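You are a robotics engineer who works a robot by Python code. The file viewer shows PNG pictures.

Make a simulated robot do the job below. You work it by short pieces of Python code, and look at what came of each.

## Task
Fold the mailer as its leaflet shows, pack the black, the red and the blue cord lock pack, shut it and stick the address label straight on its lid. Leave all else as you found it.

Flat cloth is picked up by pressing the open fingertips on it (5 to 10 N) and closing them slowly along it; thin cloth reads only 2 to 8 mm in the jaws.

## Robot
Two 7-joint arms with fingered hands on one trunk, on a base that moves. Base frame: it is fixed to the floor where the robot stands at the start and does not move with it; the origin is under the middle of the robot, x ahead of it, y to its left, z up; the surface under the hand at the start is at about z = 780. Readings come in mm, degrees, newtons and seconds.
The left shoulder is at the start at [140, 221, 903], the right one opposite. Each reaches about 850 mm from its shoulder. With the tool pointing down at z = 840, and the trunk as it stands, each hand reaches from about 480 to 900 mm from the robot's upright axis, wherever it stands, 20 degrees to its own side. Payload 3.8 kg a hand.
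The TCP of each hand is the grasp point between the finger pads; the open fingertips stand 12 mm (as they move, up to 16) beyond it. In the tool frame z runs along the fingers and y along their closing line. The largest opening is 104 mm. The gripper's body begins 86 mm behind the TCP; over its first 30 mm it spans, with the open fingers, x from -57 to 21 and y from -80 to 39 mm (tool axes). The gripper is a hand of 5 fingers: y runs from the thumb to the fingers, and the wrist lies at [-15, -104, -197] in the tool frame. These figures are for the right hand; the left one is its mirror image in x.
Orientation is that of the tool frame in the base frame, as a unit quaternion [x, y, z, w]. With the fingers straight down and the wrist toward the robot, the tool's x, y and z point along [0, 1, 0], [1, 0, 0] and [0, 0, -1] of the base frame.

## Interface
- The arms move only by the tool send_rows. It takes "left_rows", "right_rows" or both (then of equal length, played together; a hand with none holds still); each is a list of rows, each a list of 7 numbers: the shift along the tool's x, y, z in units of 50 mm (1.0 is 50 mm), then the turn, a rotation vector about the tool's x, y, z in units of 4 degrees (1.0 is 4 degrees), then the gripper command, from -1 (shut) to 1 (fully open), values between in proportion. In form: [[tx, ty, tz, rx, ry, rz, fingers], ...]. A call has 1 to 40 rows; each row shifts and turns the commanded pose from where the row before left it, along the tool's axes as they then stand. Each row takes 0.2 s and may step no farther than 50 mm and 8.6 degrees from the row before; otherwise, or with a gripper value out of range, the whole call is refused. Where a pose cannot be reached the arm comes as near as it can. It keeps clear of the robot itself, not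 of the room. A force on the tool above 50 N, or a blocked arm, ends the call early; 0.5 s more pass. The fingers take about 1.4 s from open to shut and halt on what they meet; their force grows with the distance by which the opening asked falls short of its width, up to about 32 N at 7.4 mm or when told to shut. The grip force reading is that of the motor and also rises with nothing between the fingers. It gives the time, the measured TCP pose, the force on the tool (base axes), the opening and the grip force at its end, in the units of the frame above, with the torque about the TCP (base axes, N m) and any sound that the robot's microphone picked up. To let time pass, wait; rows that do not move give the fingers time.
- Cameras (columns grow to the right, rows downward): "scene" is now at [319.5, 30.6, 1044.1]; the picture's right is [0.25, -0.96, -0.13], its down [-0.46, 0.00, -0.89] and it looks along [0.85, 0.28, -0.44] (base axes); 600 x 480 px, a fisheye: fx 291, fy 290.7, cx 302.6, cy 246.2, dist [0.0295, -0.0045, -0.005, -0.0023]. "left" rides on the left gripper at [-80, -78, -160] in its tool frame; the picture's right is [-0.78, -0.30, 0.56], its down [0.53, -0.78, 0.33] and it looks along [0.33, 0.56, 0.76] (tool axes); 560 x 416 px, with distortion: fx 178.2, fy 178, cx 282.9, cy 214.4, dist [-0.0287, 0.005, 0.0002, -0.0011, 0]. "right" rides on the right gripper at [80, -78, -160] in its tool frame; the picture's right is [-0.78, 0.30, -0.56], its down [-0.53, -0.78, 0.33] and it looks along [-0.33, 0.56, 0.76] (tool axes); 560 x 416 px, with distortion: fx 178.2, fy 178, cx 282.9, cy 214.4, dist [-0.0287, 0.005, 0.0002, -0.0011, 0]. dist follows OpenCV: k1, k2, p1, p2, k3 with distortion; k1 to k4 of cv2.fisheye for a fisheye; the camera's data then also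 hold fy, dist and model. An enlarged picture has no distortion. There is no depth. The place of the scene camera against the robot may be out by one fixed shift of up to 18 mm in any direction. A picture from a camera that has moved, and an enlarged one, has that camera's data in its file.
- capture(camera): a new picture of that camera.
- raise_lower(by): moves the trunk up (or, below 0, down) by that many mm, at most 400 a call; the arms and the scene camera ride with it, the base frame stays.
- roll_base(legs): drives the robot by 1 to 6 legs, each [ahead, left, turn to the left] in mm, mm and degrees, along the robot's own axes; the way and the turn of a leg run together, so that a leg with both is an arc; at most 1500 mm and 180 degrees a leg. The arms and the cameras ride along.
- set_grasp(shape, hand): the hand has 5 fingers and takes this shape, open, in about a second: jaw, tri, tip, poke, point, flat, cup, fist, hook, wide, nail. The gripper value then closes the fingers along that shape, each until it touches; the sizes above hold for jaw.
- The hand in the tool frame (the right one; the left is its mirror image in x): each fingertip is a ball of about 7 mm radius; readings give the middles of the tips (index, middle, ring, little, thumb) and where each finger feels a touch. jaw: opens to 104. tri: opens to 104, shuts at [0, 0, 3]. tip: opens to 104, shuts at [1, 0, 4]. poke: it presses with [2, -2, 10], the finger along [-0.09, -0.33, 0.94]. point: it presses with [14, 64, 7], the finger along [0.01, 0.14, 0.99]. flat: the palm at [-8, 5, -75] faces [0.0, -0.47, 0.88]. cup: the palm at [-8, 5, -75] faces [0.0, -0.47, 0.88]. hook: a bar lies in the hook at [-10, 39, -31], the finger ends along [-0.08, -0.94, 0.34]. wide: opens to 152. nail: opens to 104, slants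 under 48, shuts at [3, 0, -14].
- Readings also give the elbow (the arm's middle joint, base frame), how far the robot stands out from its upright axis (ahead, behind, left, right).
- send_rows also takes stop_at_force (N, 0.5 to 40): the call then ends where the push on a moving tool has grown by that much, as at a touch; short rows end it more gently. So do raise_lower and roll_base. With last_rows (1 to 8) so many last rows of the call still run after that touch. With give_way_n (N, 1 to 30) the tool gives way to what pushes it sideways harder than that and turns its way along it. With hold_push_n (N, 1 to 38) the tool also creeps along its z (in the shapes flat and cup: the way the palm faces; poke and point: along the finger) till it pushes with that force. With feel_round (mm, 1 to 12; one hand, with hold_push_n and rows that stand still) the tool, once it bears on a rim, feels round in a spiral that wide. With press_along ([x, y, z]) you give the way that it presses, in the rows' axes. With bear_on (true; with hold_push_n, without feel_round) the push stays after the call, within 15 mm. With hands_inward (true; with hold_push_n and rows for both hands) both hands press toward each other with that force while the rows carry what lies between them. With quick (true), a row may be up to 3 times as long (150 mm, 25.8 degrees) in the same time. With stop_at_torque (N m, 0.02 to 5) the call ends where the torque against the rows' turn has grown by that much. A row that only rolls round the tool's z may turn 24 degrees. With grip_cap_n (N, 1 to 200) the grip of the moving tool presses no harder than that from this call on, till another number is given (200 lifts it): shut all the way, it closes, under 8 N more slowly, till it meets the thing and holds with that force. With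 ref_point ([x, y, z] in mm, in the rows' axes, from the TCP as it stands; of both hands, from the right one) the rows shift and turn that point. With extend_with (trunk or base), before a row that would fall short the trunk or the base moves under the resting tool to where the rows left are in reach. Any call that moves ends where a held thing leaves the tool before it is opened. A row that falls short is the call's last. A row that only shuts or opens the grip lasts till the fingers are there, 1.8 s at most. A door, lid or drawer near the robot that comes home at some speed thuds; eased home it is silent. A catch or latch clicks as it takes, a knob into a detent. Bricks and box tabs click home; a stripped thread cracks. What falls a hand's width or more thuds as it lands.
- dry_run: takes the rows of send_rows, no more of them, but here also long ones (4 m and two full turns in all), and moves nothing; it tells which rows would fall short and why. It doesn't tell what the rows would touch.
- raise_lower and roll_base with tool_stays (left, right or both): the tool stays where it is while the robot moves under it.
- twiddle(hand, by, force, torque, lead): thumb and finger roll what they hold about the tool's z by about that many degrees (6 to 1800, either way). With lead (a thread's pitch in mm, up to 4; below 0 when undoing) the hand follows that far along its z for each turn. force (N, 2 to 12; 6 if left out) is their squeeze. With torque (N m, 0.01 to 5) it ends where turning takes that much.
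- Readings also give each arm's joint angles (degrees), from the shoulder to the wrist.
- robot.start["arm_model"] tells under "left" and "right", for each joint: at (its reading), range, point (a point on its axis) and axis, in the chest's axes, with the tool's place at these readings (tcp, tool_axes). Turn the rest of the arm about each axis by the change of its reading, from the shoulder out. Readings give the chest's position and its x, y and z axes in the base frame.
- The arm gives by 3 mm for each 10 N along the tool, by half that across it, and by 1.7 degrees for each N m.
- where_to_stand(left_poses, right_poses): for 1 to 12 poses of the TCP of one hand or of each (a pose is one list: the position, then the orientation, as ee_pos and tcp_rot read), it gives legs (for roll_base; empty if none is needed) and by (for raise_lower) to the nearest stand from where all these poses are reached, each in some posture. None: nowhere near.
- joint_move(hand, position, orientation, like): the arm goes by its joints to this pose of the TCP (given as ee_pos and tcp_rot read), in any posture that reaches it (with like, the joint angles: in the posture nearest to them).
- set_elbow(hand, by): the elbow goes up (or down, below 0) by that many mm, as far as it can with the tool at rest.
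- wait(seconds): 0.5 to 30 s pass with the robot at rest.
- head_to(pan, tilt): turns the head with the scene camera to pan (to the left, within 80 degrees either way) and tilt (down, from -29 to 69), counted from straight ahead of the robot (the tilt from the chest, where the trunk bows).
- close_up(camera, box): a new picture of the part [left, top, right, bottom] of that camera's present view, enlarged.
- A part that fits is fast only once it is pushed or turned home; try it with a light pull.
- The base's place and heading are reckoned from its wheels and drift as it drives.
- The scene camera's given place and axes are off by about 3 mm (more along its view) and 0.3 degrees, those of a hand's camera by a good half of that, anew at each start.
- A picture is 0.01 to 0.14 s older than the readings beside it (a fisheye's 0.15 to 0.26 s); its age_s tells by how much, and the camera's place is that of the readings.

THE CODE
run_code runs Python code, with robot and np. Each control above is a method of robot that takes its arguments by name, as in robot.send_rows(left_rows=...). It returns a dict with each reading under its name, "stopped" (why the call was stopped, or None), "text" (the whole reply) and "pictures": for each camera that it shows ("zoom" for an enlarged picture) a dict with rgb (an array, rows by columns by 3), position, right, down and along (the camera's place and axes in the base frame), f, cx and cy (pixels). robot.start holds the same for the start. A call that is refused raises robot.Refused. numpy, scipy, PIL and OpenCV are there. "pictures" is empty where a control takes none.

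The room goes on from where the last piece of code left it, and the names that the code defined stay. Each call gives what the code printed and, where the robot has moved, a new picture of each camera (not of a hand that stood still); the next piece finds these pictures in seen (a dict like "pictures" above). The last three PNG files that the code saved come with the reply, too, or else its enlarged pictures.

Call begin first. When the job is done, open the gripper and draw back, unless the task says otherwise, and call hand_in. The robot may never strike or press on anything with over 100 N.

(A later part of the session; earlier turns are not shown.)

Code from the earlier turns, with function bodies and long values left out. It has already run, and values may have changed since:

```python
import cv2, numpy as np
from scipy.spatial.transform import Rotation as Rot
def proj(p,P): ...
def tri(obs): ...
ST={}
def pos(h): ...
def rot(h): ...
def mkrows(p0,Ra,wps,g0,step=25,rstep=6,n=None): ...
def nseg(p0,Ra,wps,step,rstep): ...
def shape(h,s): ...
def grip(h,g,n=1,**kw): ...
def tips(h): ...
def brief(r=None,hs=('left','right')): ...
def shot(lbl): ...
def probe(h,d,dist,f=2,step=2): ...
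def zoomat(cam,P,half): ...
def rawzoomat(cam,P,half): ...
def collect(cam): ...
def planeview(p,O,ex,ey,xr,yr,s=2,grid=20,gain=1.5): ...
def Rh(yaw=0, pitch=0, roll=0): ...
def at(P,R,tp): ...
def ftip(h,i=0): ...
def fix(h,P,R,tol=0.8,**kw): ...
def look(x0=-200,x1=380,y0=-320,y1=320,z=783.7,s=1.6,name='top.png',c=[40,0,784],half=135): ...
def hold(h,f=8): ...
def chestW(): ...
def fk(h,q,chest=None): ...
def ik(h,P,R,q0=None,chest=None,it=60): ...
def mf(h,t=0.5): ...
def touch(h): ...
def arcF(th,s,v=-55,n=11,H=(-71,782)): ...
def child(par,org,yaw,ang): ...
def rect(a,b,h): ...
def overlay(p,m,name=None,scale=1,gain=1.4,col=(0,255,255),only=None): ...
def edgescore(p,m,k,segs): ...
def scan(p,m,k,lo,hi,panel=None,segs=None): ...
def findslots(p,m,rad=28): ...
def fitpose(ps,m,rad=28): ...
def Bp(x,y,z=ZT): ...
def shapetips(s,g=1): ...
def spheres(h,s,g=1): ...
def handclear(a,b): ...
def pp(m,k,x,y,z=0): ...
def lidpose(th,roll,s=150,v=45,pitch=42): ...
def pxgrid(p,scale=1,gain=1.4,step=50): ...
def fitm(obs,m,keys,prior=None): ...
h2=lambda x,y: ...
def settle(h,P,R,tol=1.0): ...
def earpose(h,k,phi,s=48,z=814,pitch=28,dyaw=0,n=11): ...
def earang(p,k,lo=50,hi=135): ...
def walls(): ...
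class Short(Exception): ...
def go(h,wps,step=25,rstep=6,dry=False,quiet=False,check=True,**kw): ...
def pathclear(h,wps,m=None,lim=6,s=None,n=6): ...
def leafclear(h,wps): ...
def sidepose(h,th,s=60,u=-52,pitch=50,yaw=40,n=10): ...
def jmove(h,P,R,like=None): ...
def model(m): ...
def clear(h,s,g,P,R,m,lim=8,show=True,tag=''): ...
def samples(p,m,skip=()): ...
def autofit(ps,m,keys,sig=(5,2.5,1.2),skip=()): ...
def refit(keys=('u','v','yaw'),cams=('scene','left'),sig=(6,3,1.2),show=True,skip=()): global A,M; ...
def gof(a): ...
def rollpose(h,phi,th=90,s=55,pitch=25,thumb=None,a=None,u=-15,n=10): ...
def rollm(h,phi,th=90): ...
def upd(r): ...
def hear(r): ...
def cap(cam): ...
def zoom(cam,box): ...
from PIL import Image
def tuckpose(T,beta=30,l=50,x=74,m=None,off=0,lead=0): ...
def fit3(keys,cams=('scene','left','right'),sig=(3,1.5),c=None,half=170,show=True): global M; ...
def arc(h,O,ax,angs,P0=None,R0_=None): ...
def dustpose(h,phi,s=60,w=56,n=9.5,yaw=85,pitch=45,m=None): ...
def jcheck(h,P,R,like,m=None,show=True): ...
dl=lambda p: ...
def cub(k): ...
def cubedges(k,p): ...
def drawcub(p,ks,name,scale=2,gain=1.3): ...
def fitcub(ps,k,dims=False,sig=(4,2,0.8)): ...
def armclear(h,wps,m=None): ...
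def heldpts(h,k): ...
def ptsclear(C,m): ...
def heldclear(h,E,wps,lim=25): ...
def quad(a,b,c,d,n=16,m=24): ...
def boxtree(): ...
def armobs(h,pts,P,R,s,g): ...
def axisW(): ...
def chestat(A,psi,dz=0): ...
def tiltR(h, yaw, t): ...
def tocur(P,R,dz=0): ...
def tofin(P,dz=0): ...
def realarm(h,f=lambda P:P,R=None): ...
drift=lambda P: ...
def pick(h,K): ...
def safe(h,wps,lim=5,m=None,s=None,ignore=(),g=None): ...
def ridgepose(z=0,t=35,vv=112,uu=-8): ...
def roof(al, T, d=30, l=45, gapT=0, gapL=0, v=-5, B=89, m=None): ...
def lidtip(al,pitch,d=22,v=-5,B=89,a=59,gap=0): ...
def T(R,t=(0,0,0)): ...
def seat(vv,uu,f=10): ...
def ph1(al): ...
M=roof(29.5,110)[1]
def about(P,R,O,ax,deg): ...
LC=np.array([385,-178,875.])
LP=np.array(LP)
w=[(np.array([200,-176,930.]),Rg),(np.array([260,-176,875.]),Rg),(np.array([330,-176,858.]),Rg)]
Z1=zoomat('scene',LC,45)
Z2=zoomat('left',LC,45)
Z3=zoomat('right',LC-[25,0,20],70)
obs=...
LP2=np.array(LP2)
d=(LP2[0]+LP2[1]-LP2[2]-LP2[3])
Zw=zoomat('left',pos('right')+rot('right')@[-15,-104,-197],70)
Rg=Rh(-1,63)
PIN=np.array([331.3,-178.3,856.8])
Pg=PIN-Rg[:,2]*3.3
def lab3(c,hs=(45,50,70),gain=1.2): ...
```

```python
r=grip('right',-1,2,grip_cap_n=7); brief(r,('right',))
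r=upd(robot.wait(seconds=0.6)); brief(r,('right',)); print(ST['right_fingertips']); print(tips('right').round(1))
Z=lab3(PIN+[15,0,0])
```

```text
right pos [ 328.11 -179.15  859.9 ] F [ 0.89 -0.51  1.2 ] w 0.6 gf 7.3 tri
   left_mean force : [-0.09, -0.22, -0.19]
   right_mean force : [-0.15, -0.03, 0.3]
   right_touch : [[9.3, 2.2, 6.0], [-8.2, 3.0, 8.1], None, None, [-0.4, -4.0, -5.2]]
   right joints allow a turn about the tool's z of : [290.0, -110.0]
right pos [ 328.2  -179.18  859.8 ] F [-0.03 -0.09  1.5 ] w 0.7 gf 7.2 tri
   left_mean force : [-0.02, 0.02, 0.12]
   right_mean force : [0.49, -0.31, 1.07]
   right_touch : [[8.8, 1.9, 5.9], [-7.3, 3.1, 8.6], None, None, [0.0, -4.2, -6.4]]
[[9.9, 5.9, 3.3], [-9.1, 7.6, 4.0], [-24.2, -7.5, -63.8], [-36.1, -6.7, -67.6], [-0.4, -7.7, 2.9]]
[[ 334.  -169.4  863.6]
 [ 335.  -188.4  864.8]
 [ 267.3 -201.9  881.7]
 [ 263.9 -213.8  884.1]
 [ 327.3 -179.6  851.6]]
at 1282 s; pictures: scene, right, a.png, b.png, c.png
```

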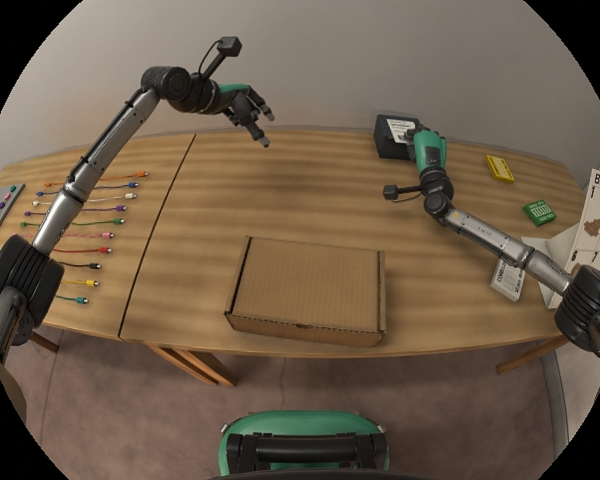

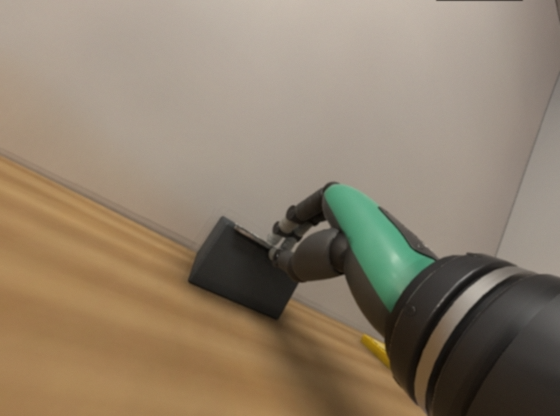

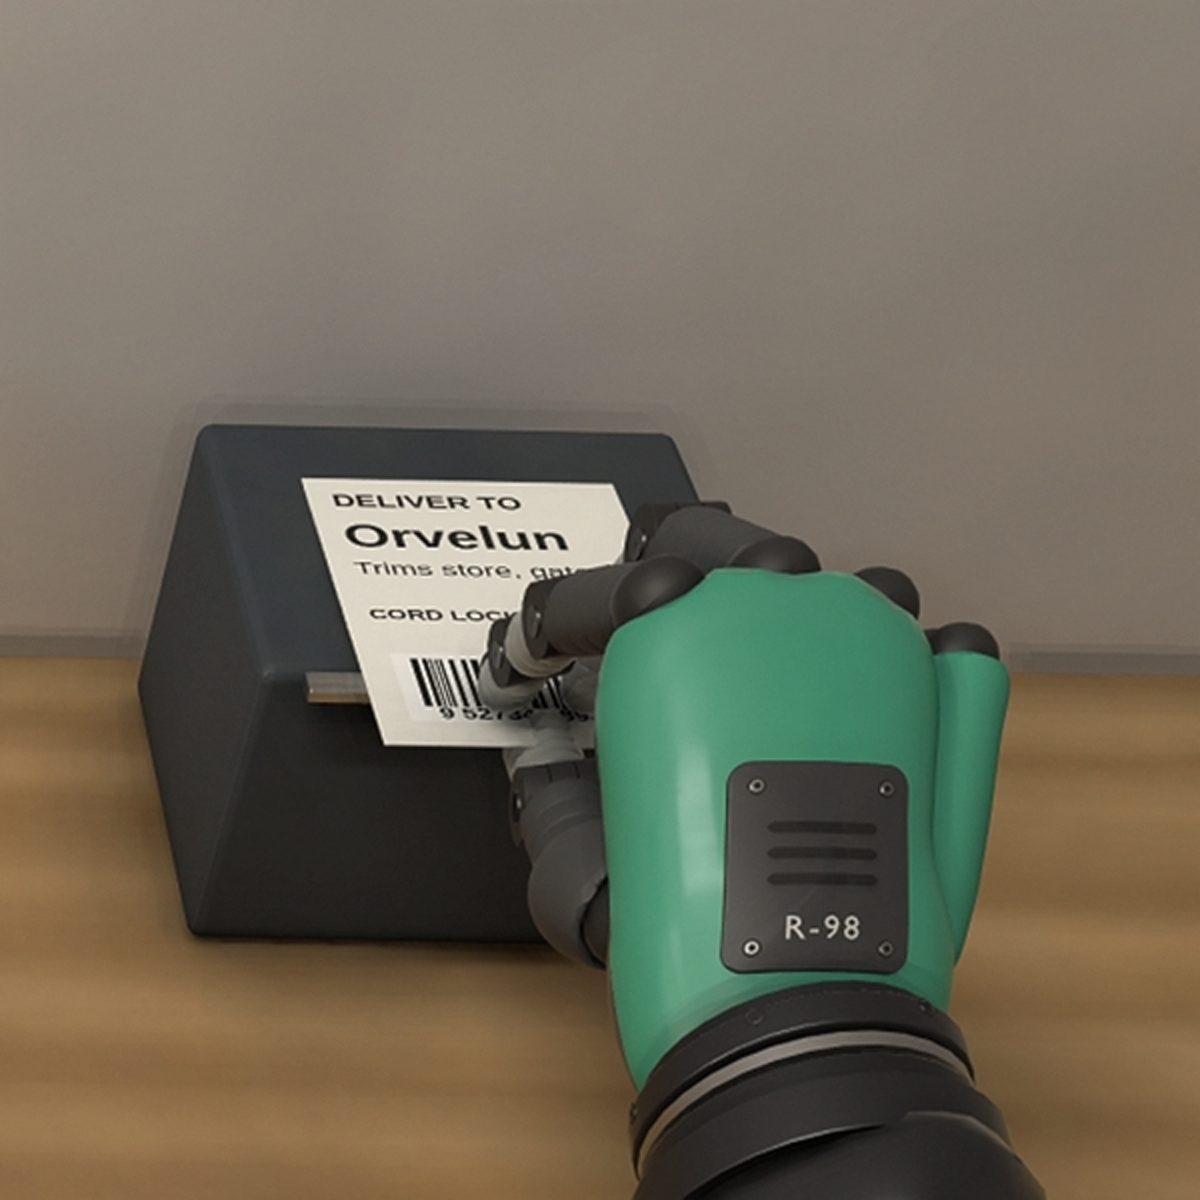

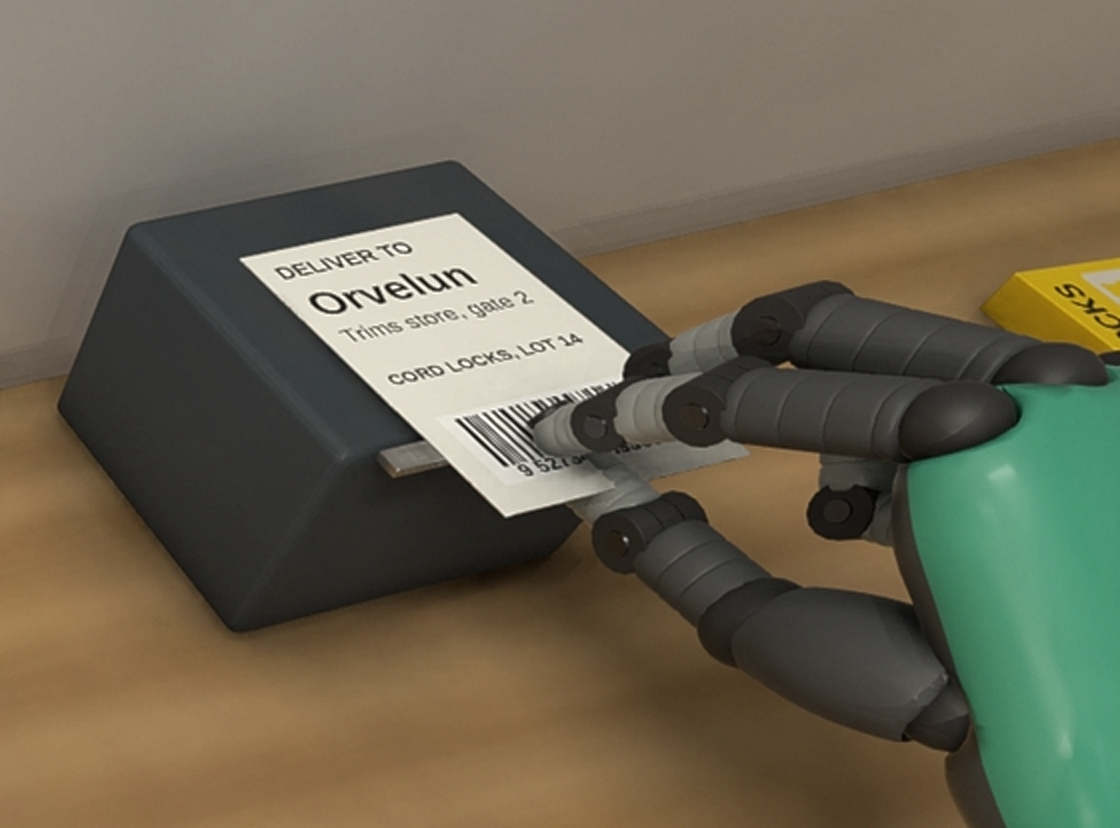

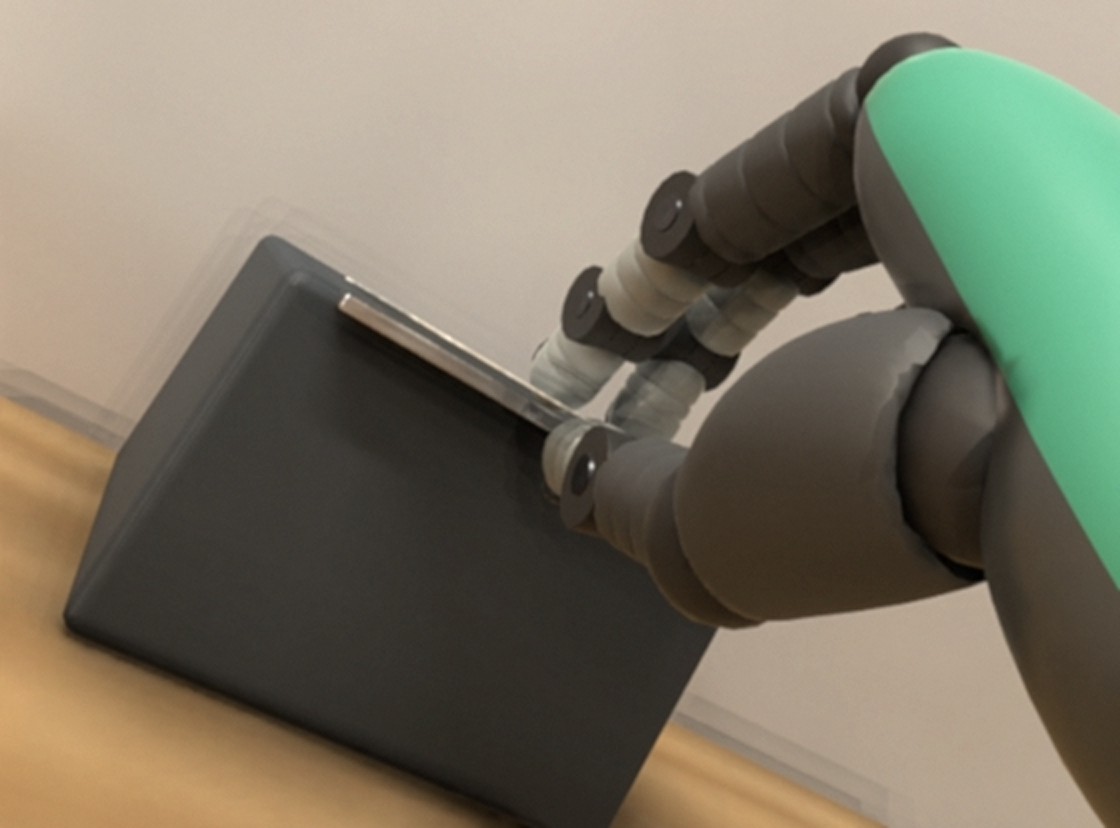

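```python
p=pos('right')
for dz in (6,14,25):
    r=go('right',[(p+[-0.1*dz,0,dz],None)],step=2,stop_at_force=5,quiet=True); brief(r,('right',))
    if r.get('stopped'): break
print(ST['right_fingertips'])
Z=lab3(PIN+[25,0,10])
```

```text
right pos [ 328.99 -178.39  865.8 ] F [ 0.06 -0.44 -0.4 ] w 0.7 gf 7.5 tri
   right_touch : [[9.8, 1.0, 5.7], [-9.0, 1.1, 4.7], None, None, [-0.3, -3.4, -3.2]]
   right joints allow a turn about the tool's z of : [290.0, -110.0]
right pos [ 324.85 -179.12  872.6 ] F [-1.52 -0.44 -0.2 ] w 0.3 gf 7.1 tri
   right_touch : [[8.8, 0.9, 5.3], [-9.2, 0.7, 4.8], None, None, [0.1, -1.4, -0.3]]
   right joints allow a turn about the tool's z of : [290.0, -100.0]
right pos [ 326.84 -178.52  885.  ] F [ 0.13 -0.57  0.  ] w 0.3 gf 7.7 tri
   right_touch : [[8.3, 0.0, 5.3], [-9.4, 0.5, 4.6], None, None, [0.1, -0.8, 2.1]]
   right joints allow a turn about the tool's z of : [290.0, -100.0]
[[8.4, 4.5, 3.2], [-9.2, 6.6, 3.2], [-24.7, -4.4, -64.6], [-36.6, -5.7, -70.7], [0.4, -5.8, 3.3]]
at 1286 s; pictures: scene, right, a.png, b.png, c.png
```

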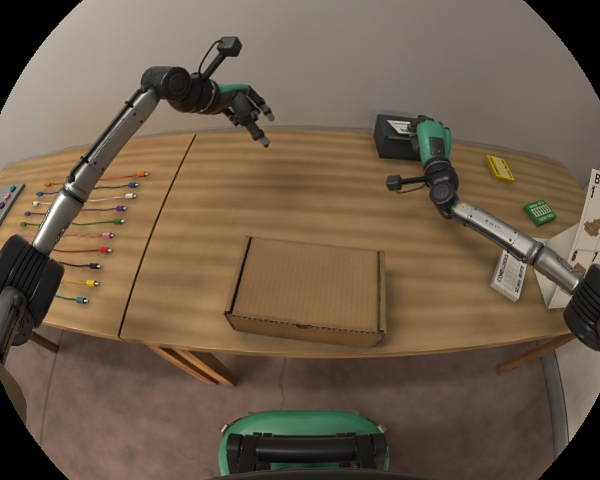

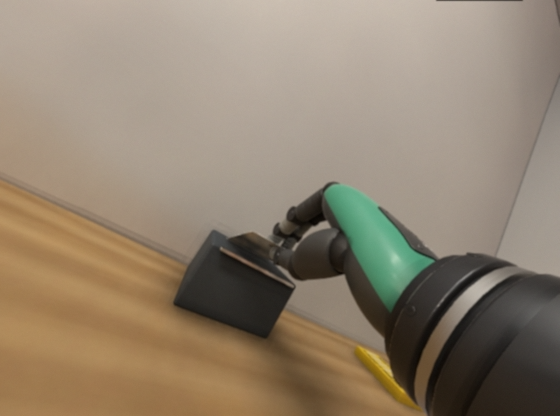

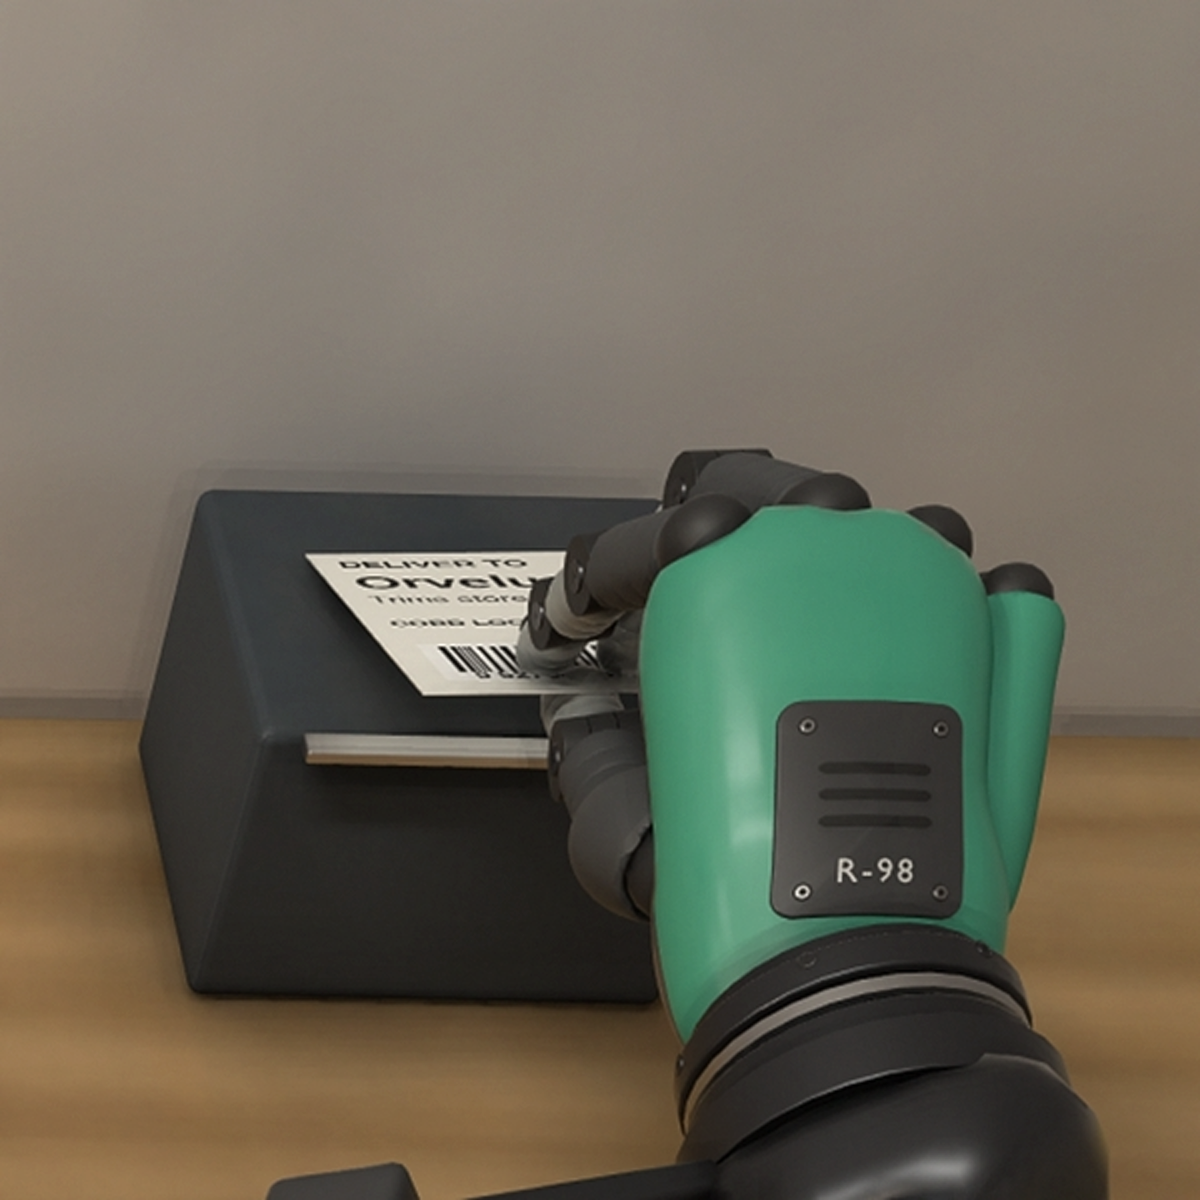

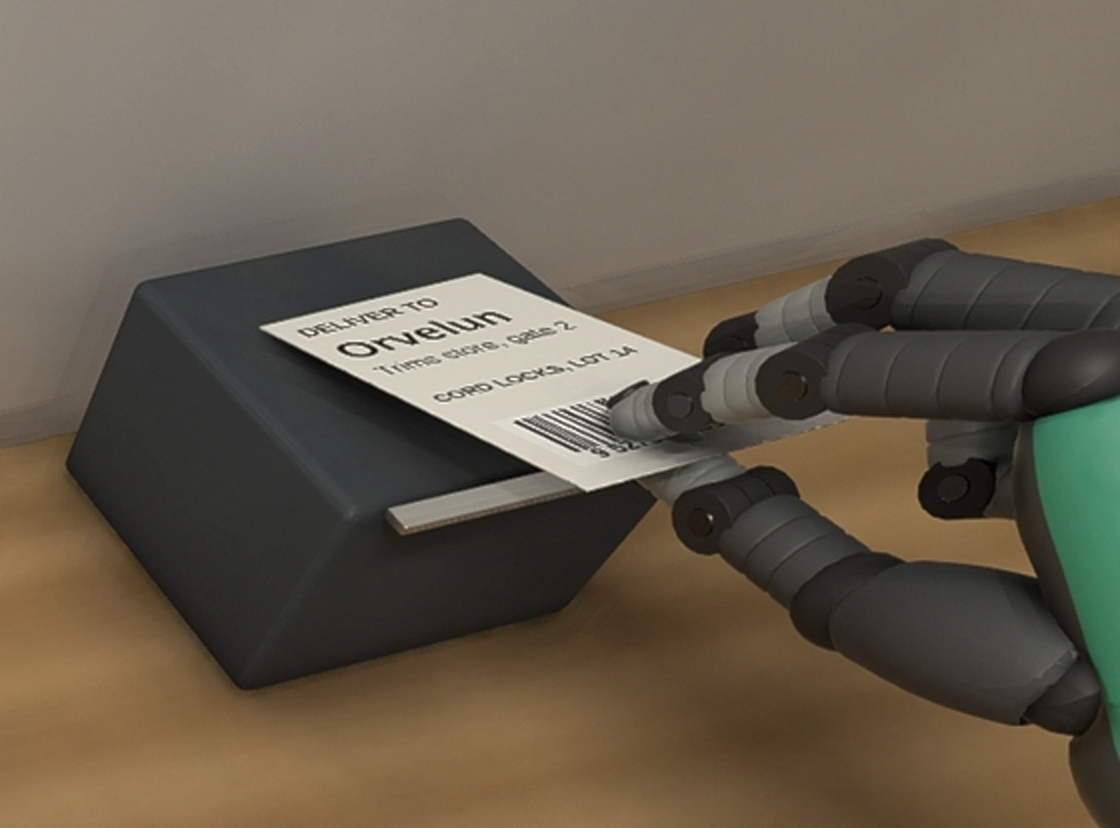

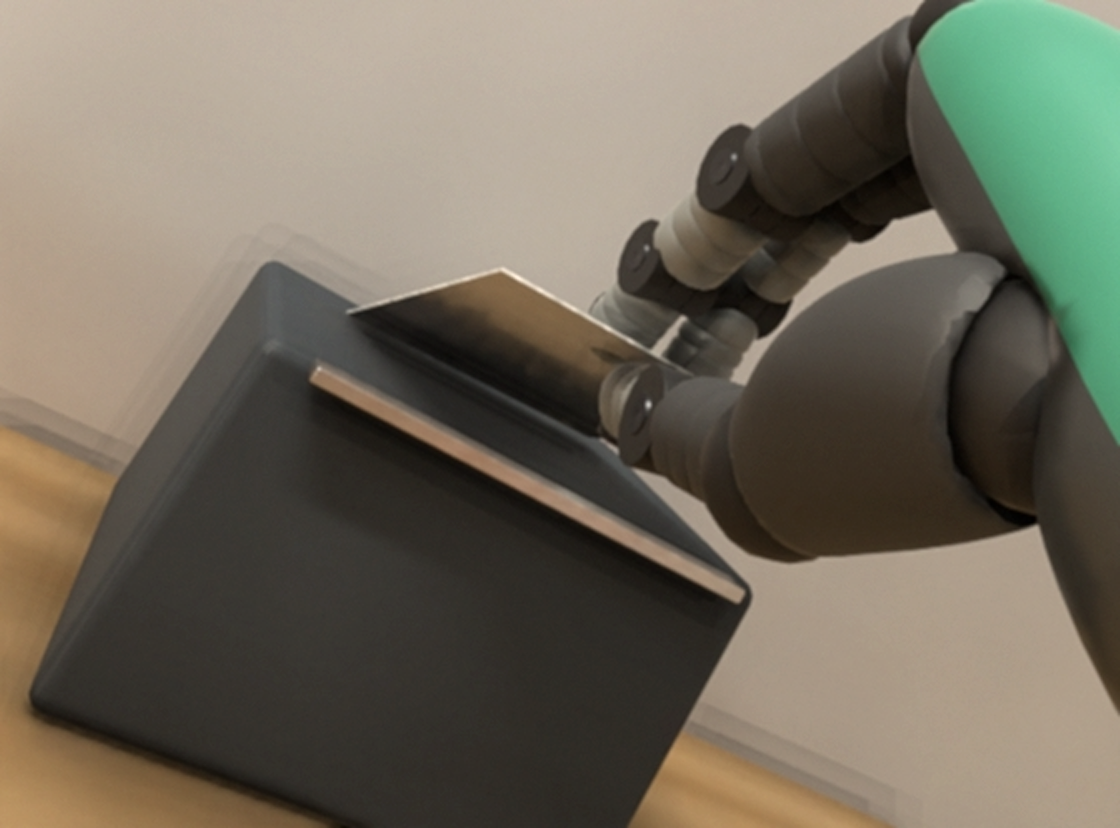

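```python
p=pos('right')
r=go('right',[(p+[-5,0,30],None),(p+[-25,0,70],None)],step=4,quiet=True); brief(r,('right',))
if not r.get('stopped'):
    r=go('right',[(np.array([215,-120,975.]),Rh(-1,70))],step=8,rstep=2); realarm('right')
print(ST['right_fingertips'])
Z=lab3(pos('right')+rot('right')@[0,0,45],hs=(60,65,70))
```

```text
right pos [ 301.42 -177.02  955.3 ] F [-0.7   0.13  0.3 ] w 0.3 gf 7.3 tri
   right_touch : [[8.1, 0.2, 3.8], [-9.3, 0.7, 3.4], None, None, [0.4, 0.0, 3.3]]
   right joints allow a turn about the tool's z of : [210.0, -50.0]
right pos [ 215.27 -120.43  974.  ] F [0.03 0.09 0.2 ] w 0.3 gf 6.9 tri
   right_touch : [[9.4, -0.8, 2.3], [-9.5, 0.5, 3.3], None, None, [0.2, -0.7, 3.0]]
   right joints allow a turn about the tool's z of : [180.0, -110.0]
   err [ 0.27 -0.43 -1.  ] 0.3 deg
   [ 215. -120.  974.] elbow [-220. -374. 1008.] {'leaf': 174, 'box': 75, 'disp': 152, 'wall': 237, 'z': 124} [58.7, 54.9, -73.1, 108.9, -53.2, -59.5, 111.6]
[[9.2, 3.7, 4.3], [-9.2, 6.6, 3.2], [-24.7, -4.4, -64.6], [-36.6, -5.7, -70.7], [-0.6, -6.3, 2.9]]
at 1294 s; pictures: scene, right, a.png, b.png, c.png
```

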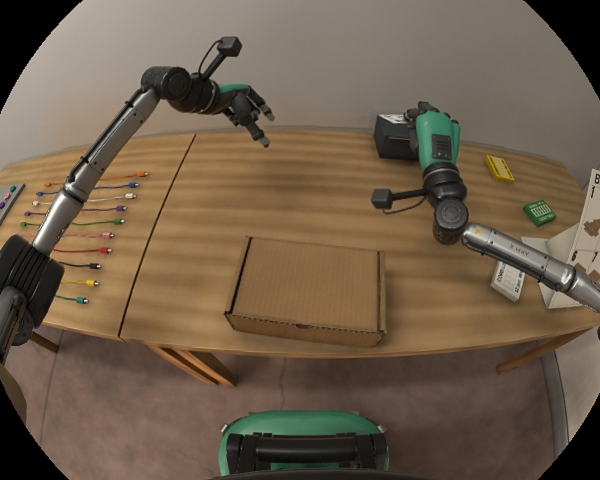

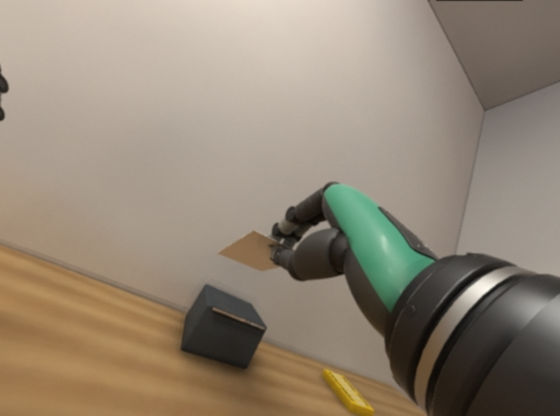

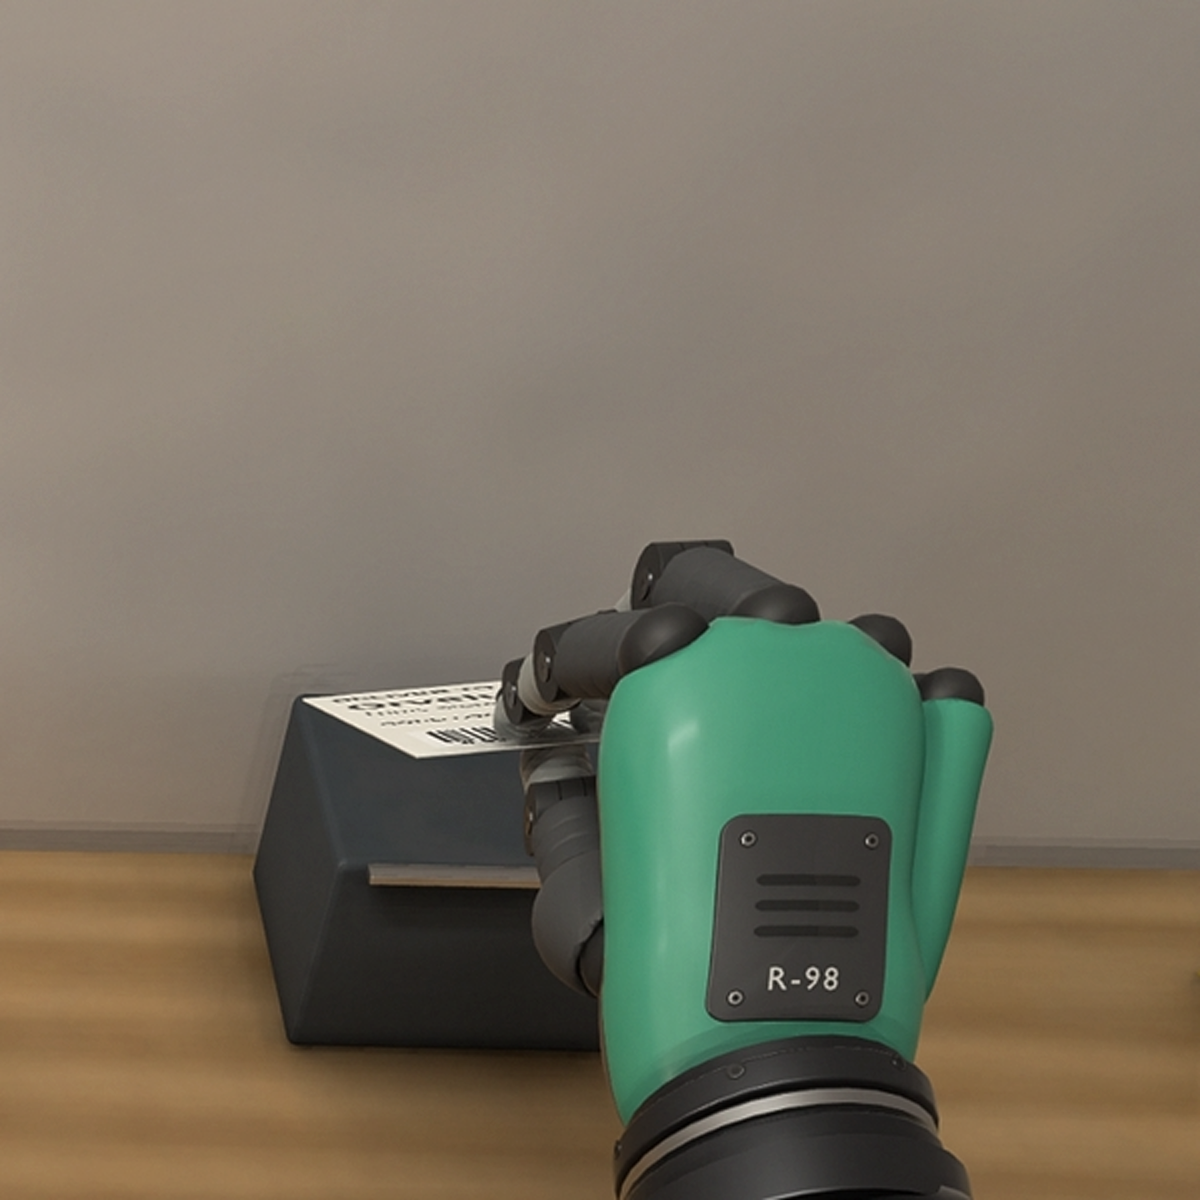

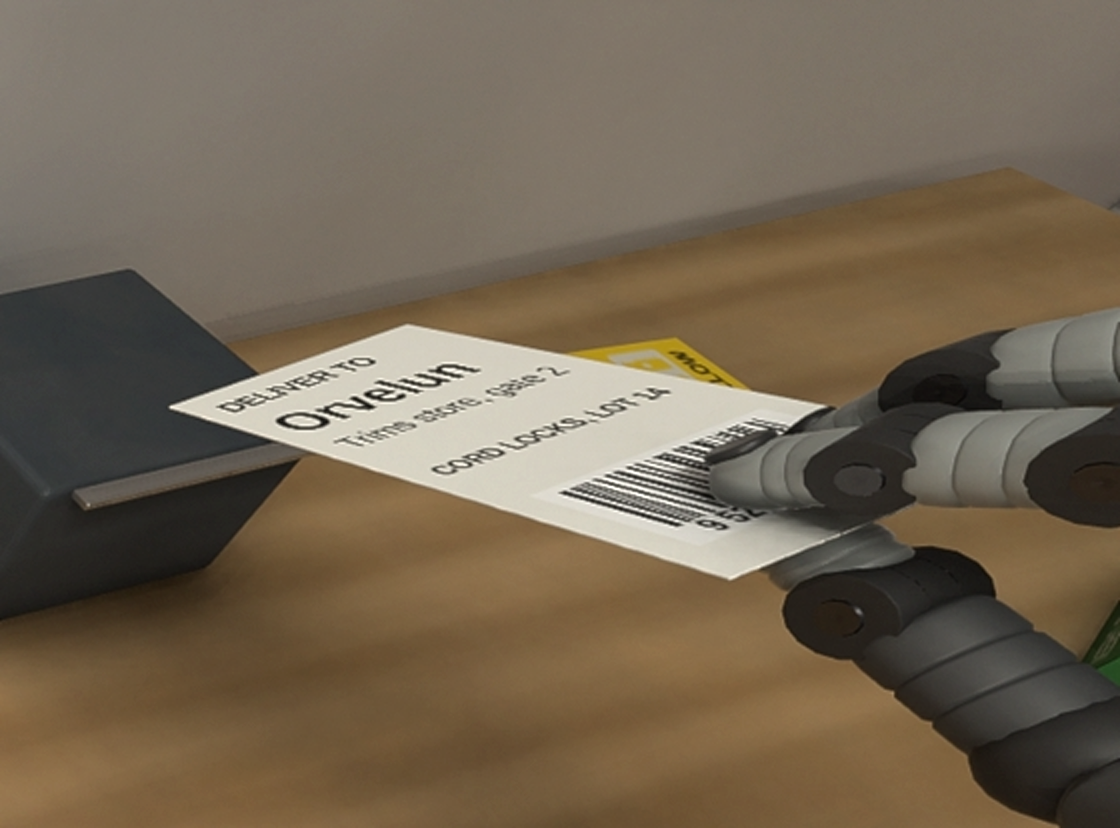

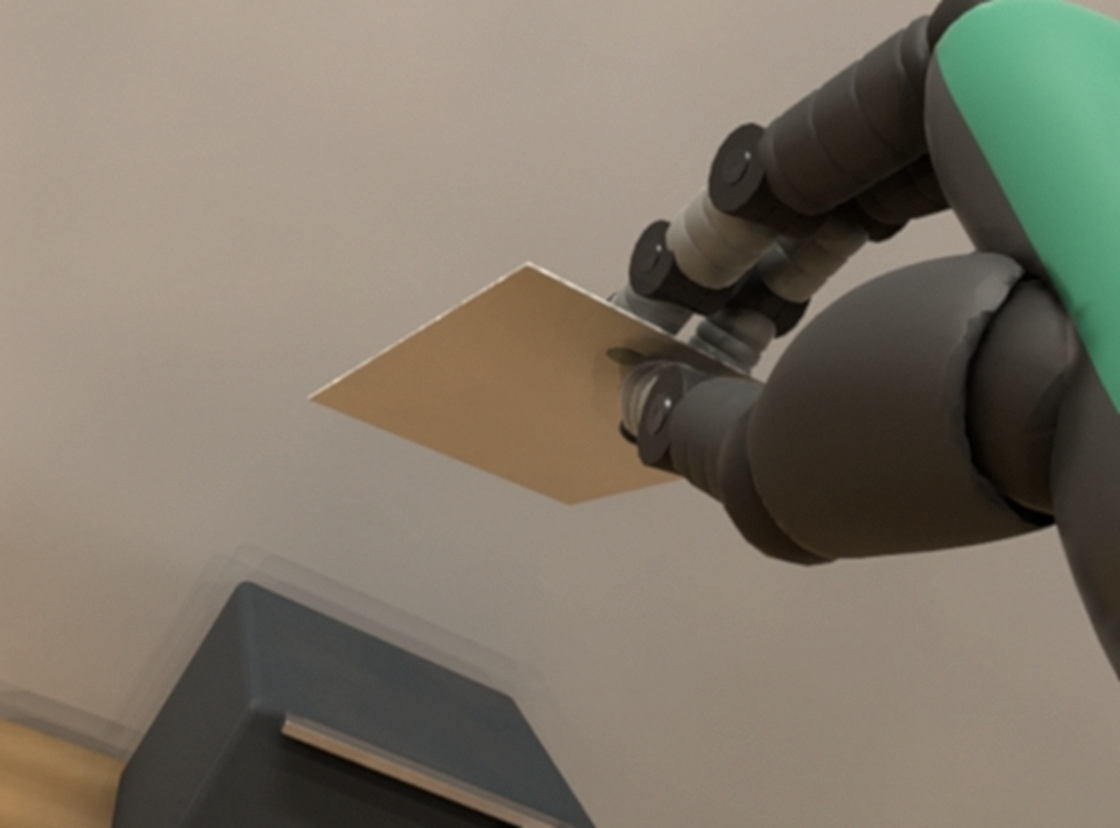

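```python
from scipy.optimize import least_squares
LW,LL=76.0,114.0
LCN=np.array([[LL/2,LW/2,0],[LL/2,-LW/2,0],[-LL/2,-LW/2,0],[-LL/2,LW/2,0]])  # far-left, far-right, near-right, near-left
def fitlab(obs,x0):
    def res(x):
        C=x[:3]+LCN@Rot.from_euler('ZYX',x[3:],degrees=True).as_matrix().T
        return np.concatenate([(proj(z,C[i])-np.array(h2(*uv)))*np.linalg.norm(C[i]-z['position'])/z['f'] for i,z,uv in obs])
    s=least_squares(res,x0); x=s.x; Rl=Rot.from_euler('ZYX',x[3:],degrees=True).as_matrix()
    print('label',x.round(1),'res',np.abs(s.fun).max().round(1)); return x[:3],Rl
obs=[(0,Z[0],(302,697)),(3,Z[0],(417,757)),(0,Z[1],(168,407)),(1,Z[1],(408,324)),(3,Z[1],(730,579)),(0,Z[2],(308,398)),(1,Z[2],(573,505)),(3,Z[2],(528,262))]
cL,RL=fitlab(obs,np.r_[pos('right')+[45,0,-15],0,20,0])
cT=rot('right').T@(cL-pos('right')); RT=rot('right').T@RL
print('in tool',cT.round(1),RT.round(3)); print('corners tool',(cT+LCN@RT.T).round(1))
```

```text
label [ 259.4 -120.8  956.8    0.3   21.8   -5.1] res 1.6
in tool [ 0.3 -1.3 47.3] [[ 0.02  0.99  0.1 ]
 [-0.04 -0.1   0.99]
 [ 1.   -0.02  0.03]]
corners tool [[ 39.1  -7.  103.5]
 [-36.5   0.2 105.1]
 [-38.6   4.3  -8.8]
 [ 37.   -2.8 -10.5]]
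at 1294 s; pictures: none, as the robot has not moved
```

```python
r=upd(robot.roll_base(legs=[[-185,0,0]])); brief(r); print(axisW())
M.update(lid=91.5,T=88)
ps=fit3(['u','v','yaw'],sig=(3,1.5),c=Bp(0,0,850),half=110)
```

```text
left pos [ 43.46 151.61 939.6 ] F [-0.06  0.44 -0.9 ] w 78.6 gf 0.0 tip
right pos [  32.97 -118.17  973.1 ] F [ 0.63 -0.32 -0.7 ] w 0.3 gf 7.3 tri
   right_touch : [[8.6, -0.9, 2.8], [-9.8, 0.9, 3.0], None, None, [-0.1, -0.9, 3.0]]
(array([-620.03,   64.59]), 1.3000000000000007)
Traceback (most recent call last):
  File "code200", line 3, in <module>
    ps=fit3(['u','v','yaw'],sig=(3,1.5),c=Bp(0,0,850),half=110)
  File "code97", line 5, in fit3
    if keys: M=autofit(ps,M,keys,sig=sig)
               ~~~~~~~^^^^^^^^^^^^^^^^^^^
  File "code72", line 57, in autofit
    x=np.zeros(len(keys)); fx=f(x); st=sg
                              ~^^^
  File "code72", line 53, in f
    X=np.vstack([v@F[k][:3,:3].T+F[k][:3,3] for k,v in G.items()]); uv=proj(p,X)
ValueError: need at least one array to concatenate
at 1296 s; pictures: scene, right, left, 1794_zoom.png, 1796_zoom.png, 1798_zoom.png
```

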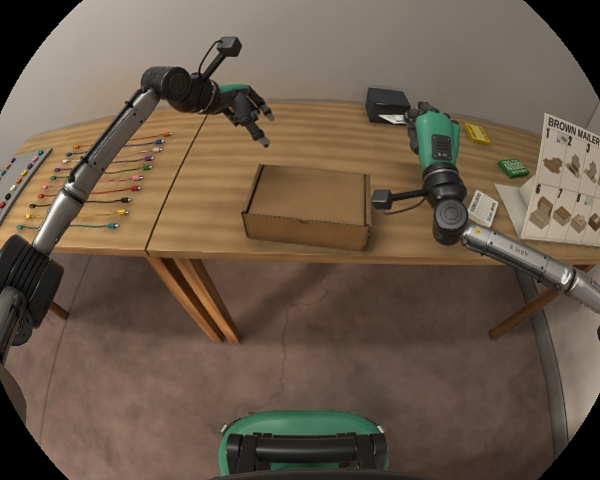

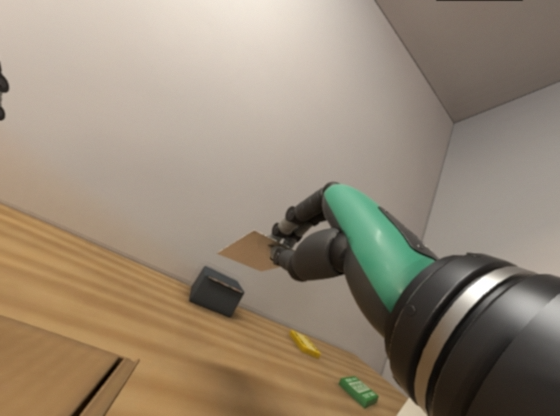

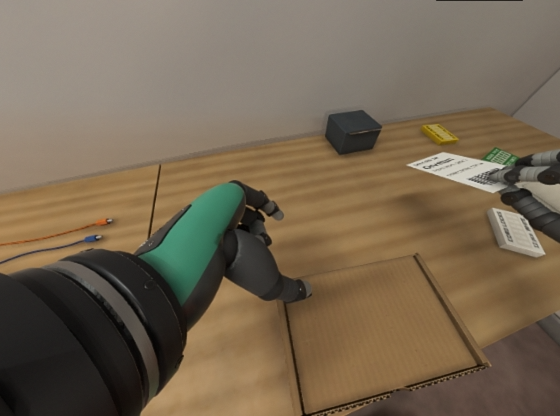

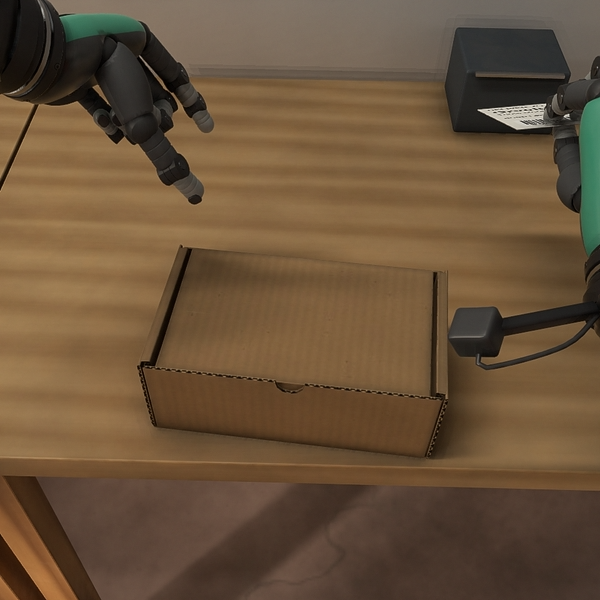

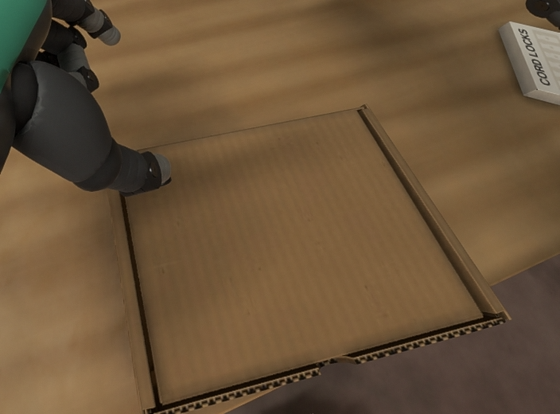

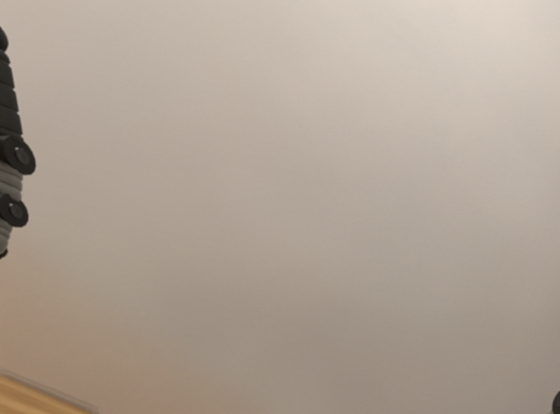

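```python
M=autofit([zoomat('scene',Bp(0,0,850),110),zoomat('left',Bp(0,0,850),140)],M,['u','v','yaw'],sig=(3,1.5))
shape('left','poke'); print(ST['left_fingertips'])
Rp=Rh(-70,19); TIPB=np.array(ST['left_fingertips'][0]); 
w=[(np.array([0,160,935.])-Rp@TIPB,Rp)]
ok=go('left',w,dry=True); safe('left',w,lim=10)
go('left',w+[(np.array([-8,58,866.])-Rp@TIPB,Rp)],dry=True)
if ok: go('left',w); realarm('left')
ps=fit3(['u','v','yaw'],cams=('scene','left'),sig=(3,1.5),c=Bp(0,0,850),half=140)
```

```text
{'u': -46.6, 'v': 74.0, 'yaw': -7.5} score 0.056
[[-2.3, 3.0, 3.1], [9.7, -2.9, -41.5], [25.1, -6.8, -51.7], [38.6, -9.1, -57.1], [-11.2, 2.1, -38.7]]
every row is in reach
clear left {} hands (213, 'idxP', 'cam')
every row is in reach
left pos [  0.38 163.09 937.7 ] F [-0.41 -0.28 -0.3 ] w 0.0 gf 0.0 poke
   right_touch : [[8.3, -1.3, 3.0], [-9.8, 1.6, 3.3], None, None, [1.6, 0.1, 3.0]]
   left joints allow a turn about the tool's z of : [60.0, -200.0]
   err [-0.46 -1.31  0.75] 0.4 deg
   [  0. 163. 938.] elbow [-340.  431. 1000.] {'leaf': 585, 'box': 73, 'disp': 427, 'wall': 414, 'z': 155} [65.5, 32.2, -39.9, 76.8, 93.1, -68.2, -46.9]
{'u': -47.0, 'v': 71.0, 'yaw': -6.3} score 0.067
at 1301 s; pictures: scene, left, a.png, b.png
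```

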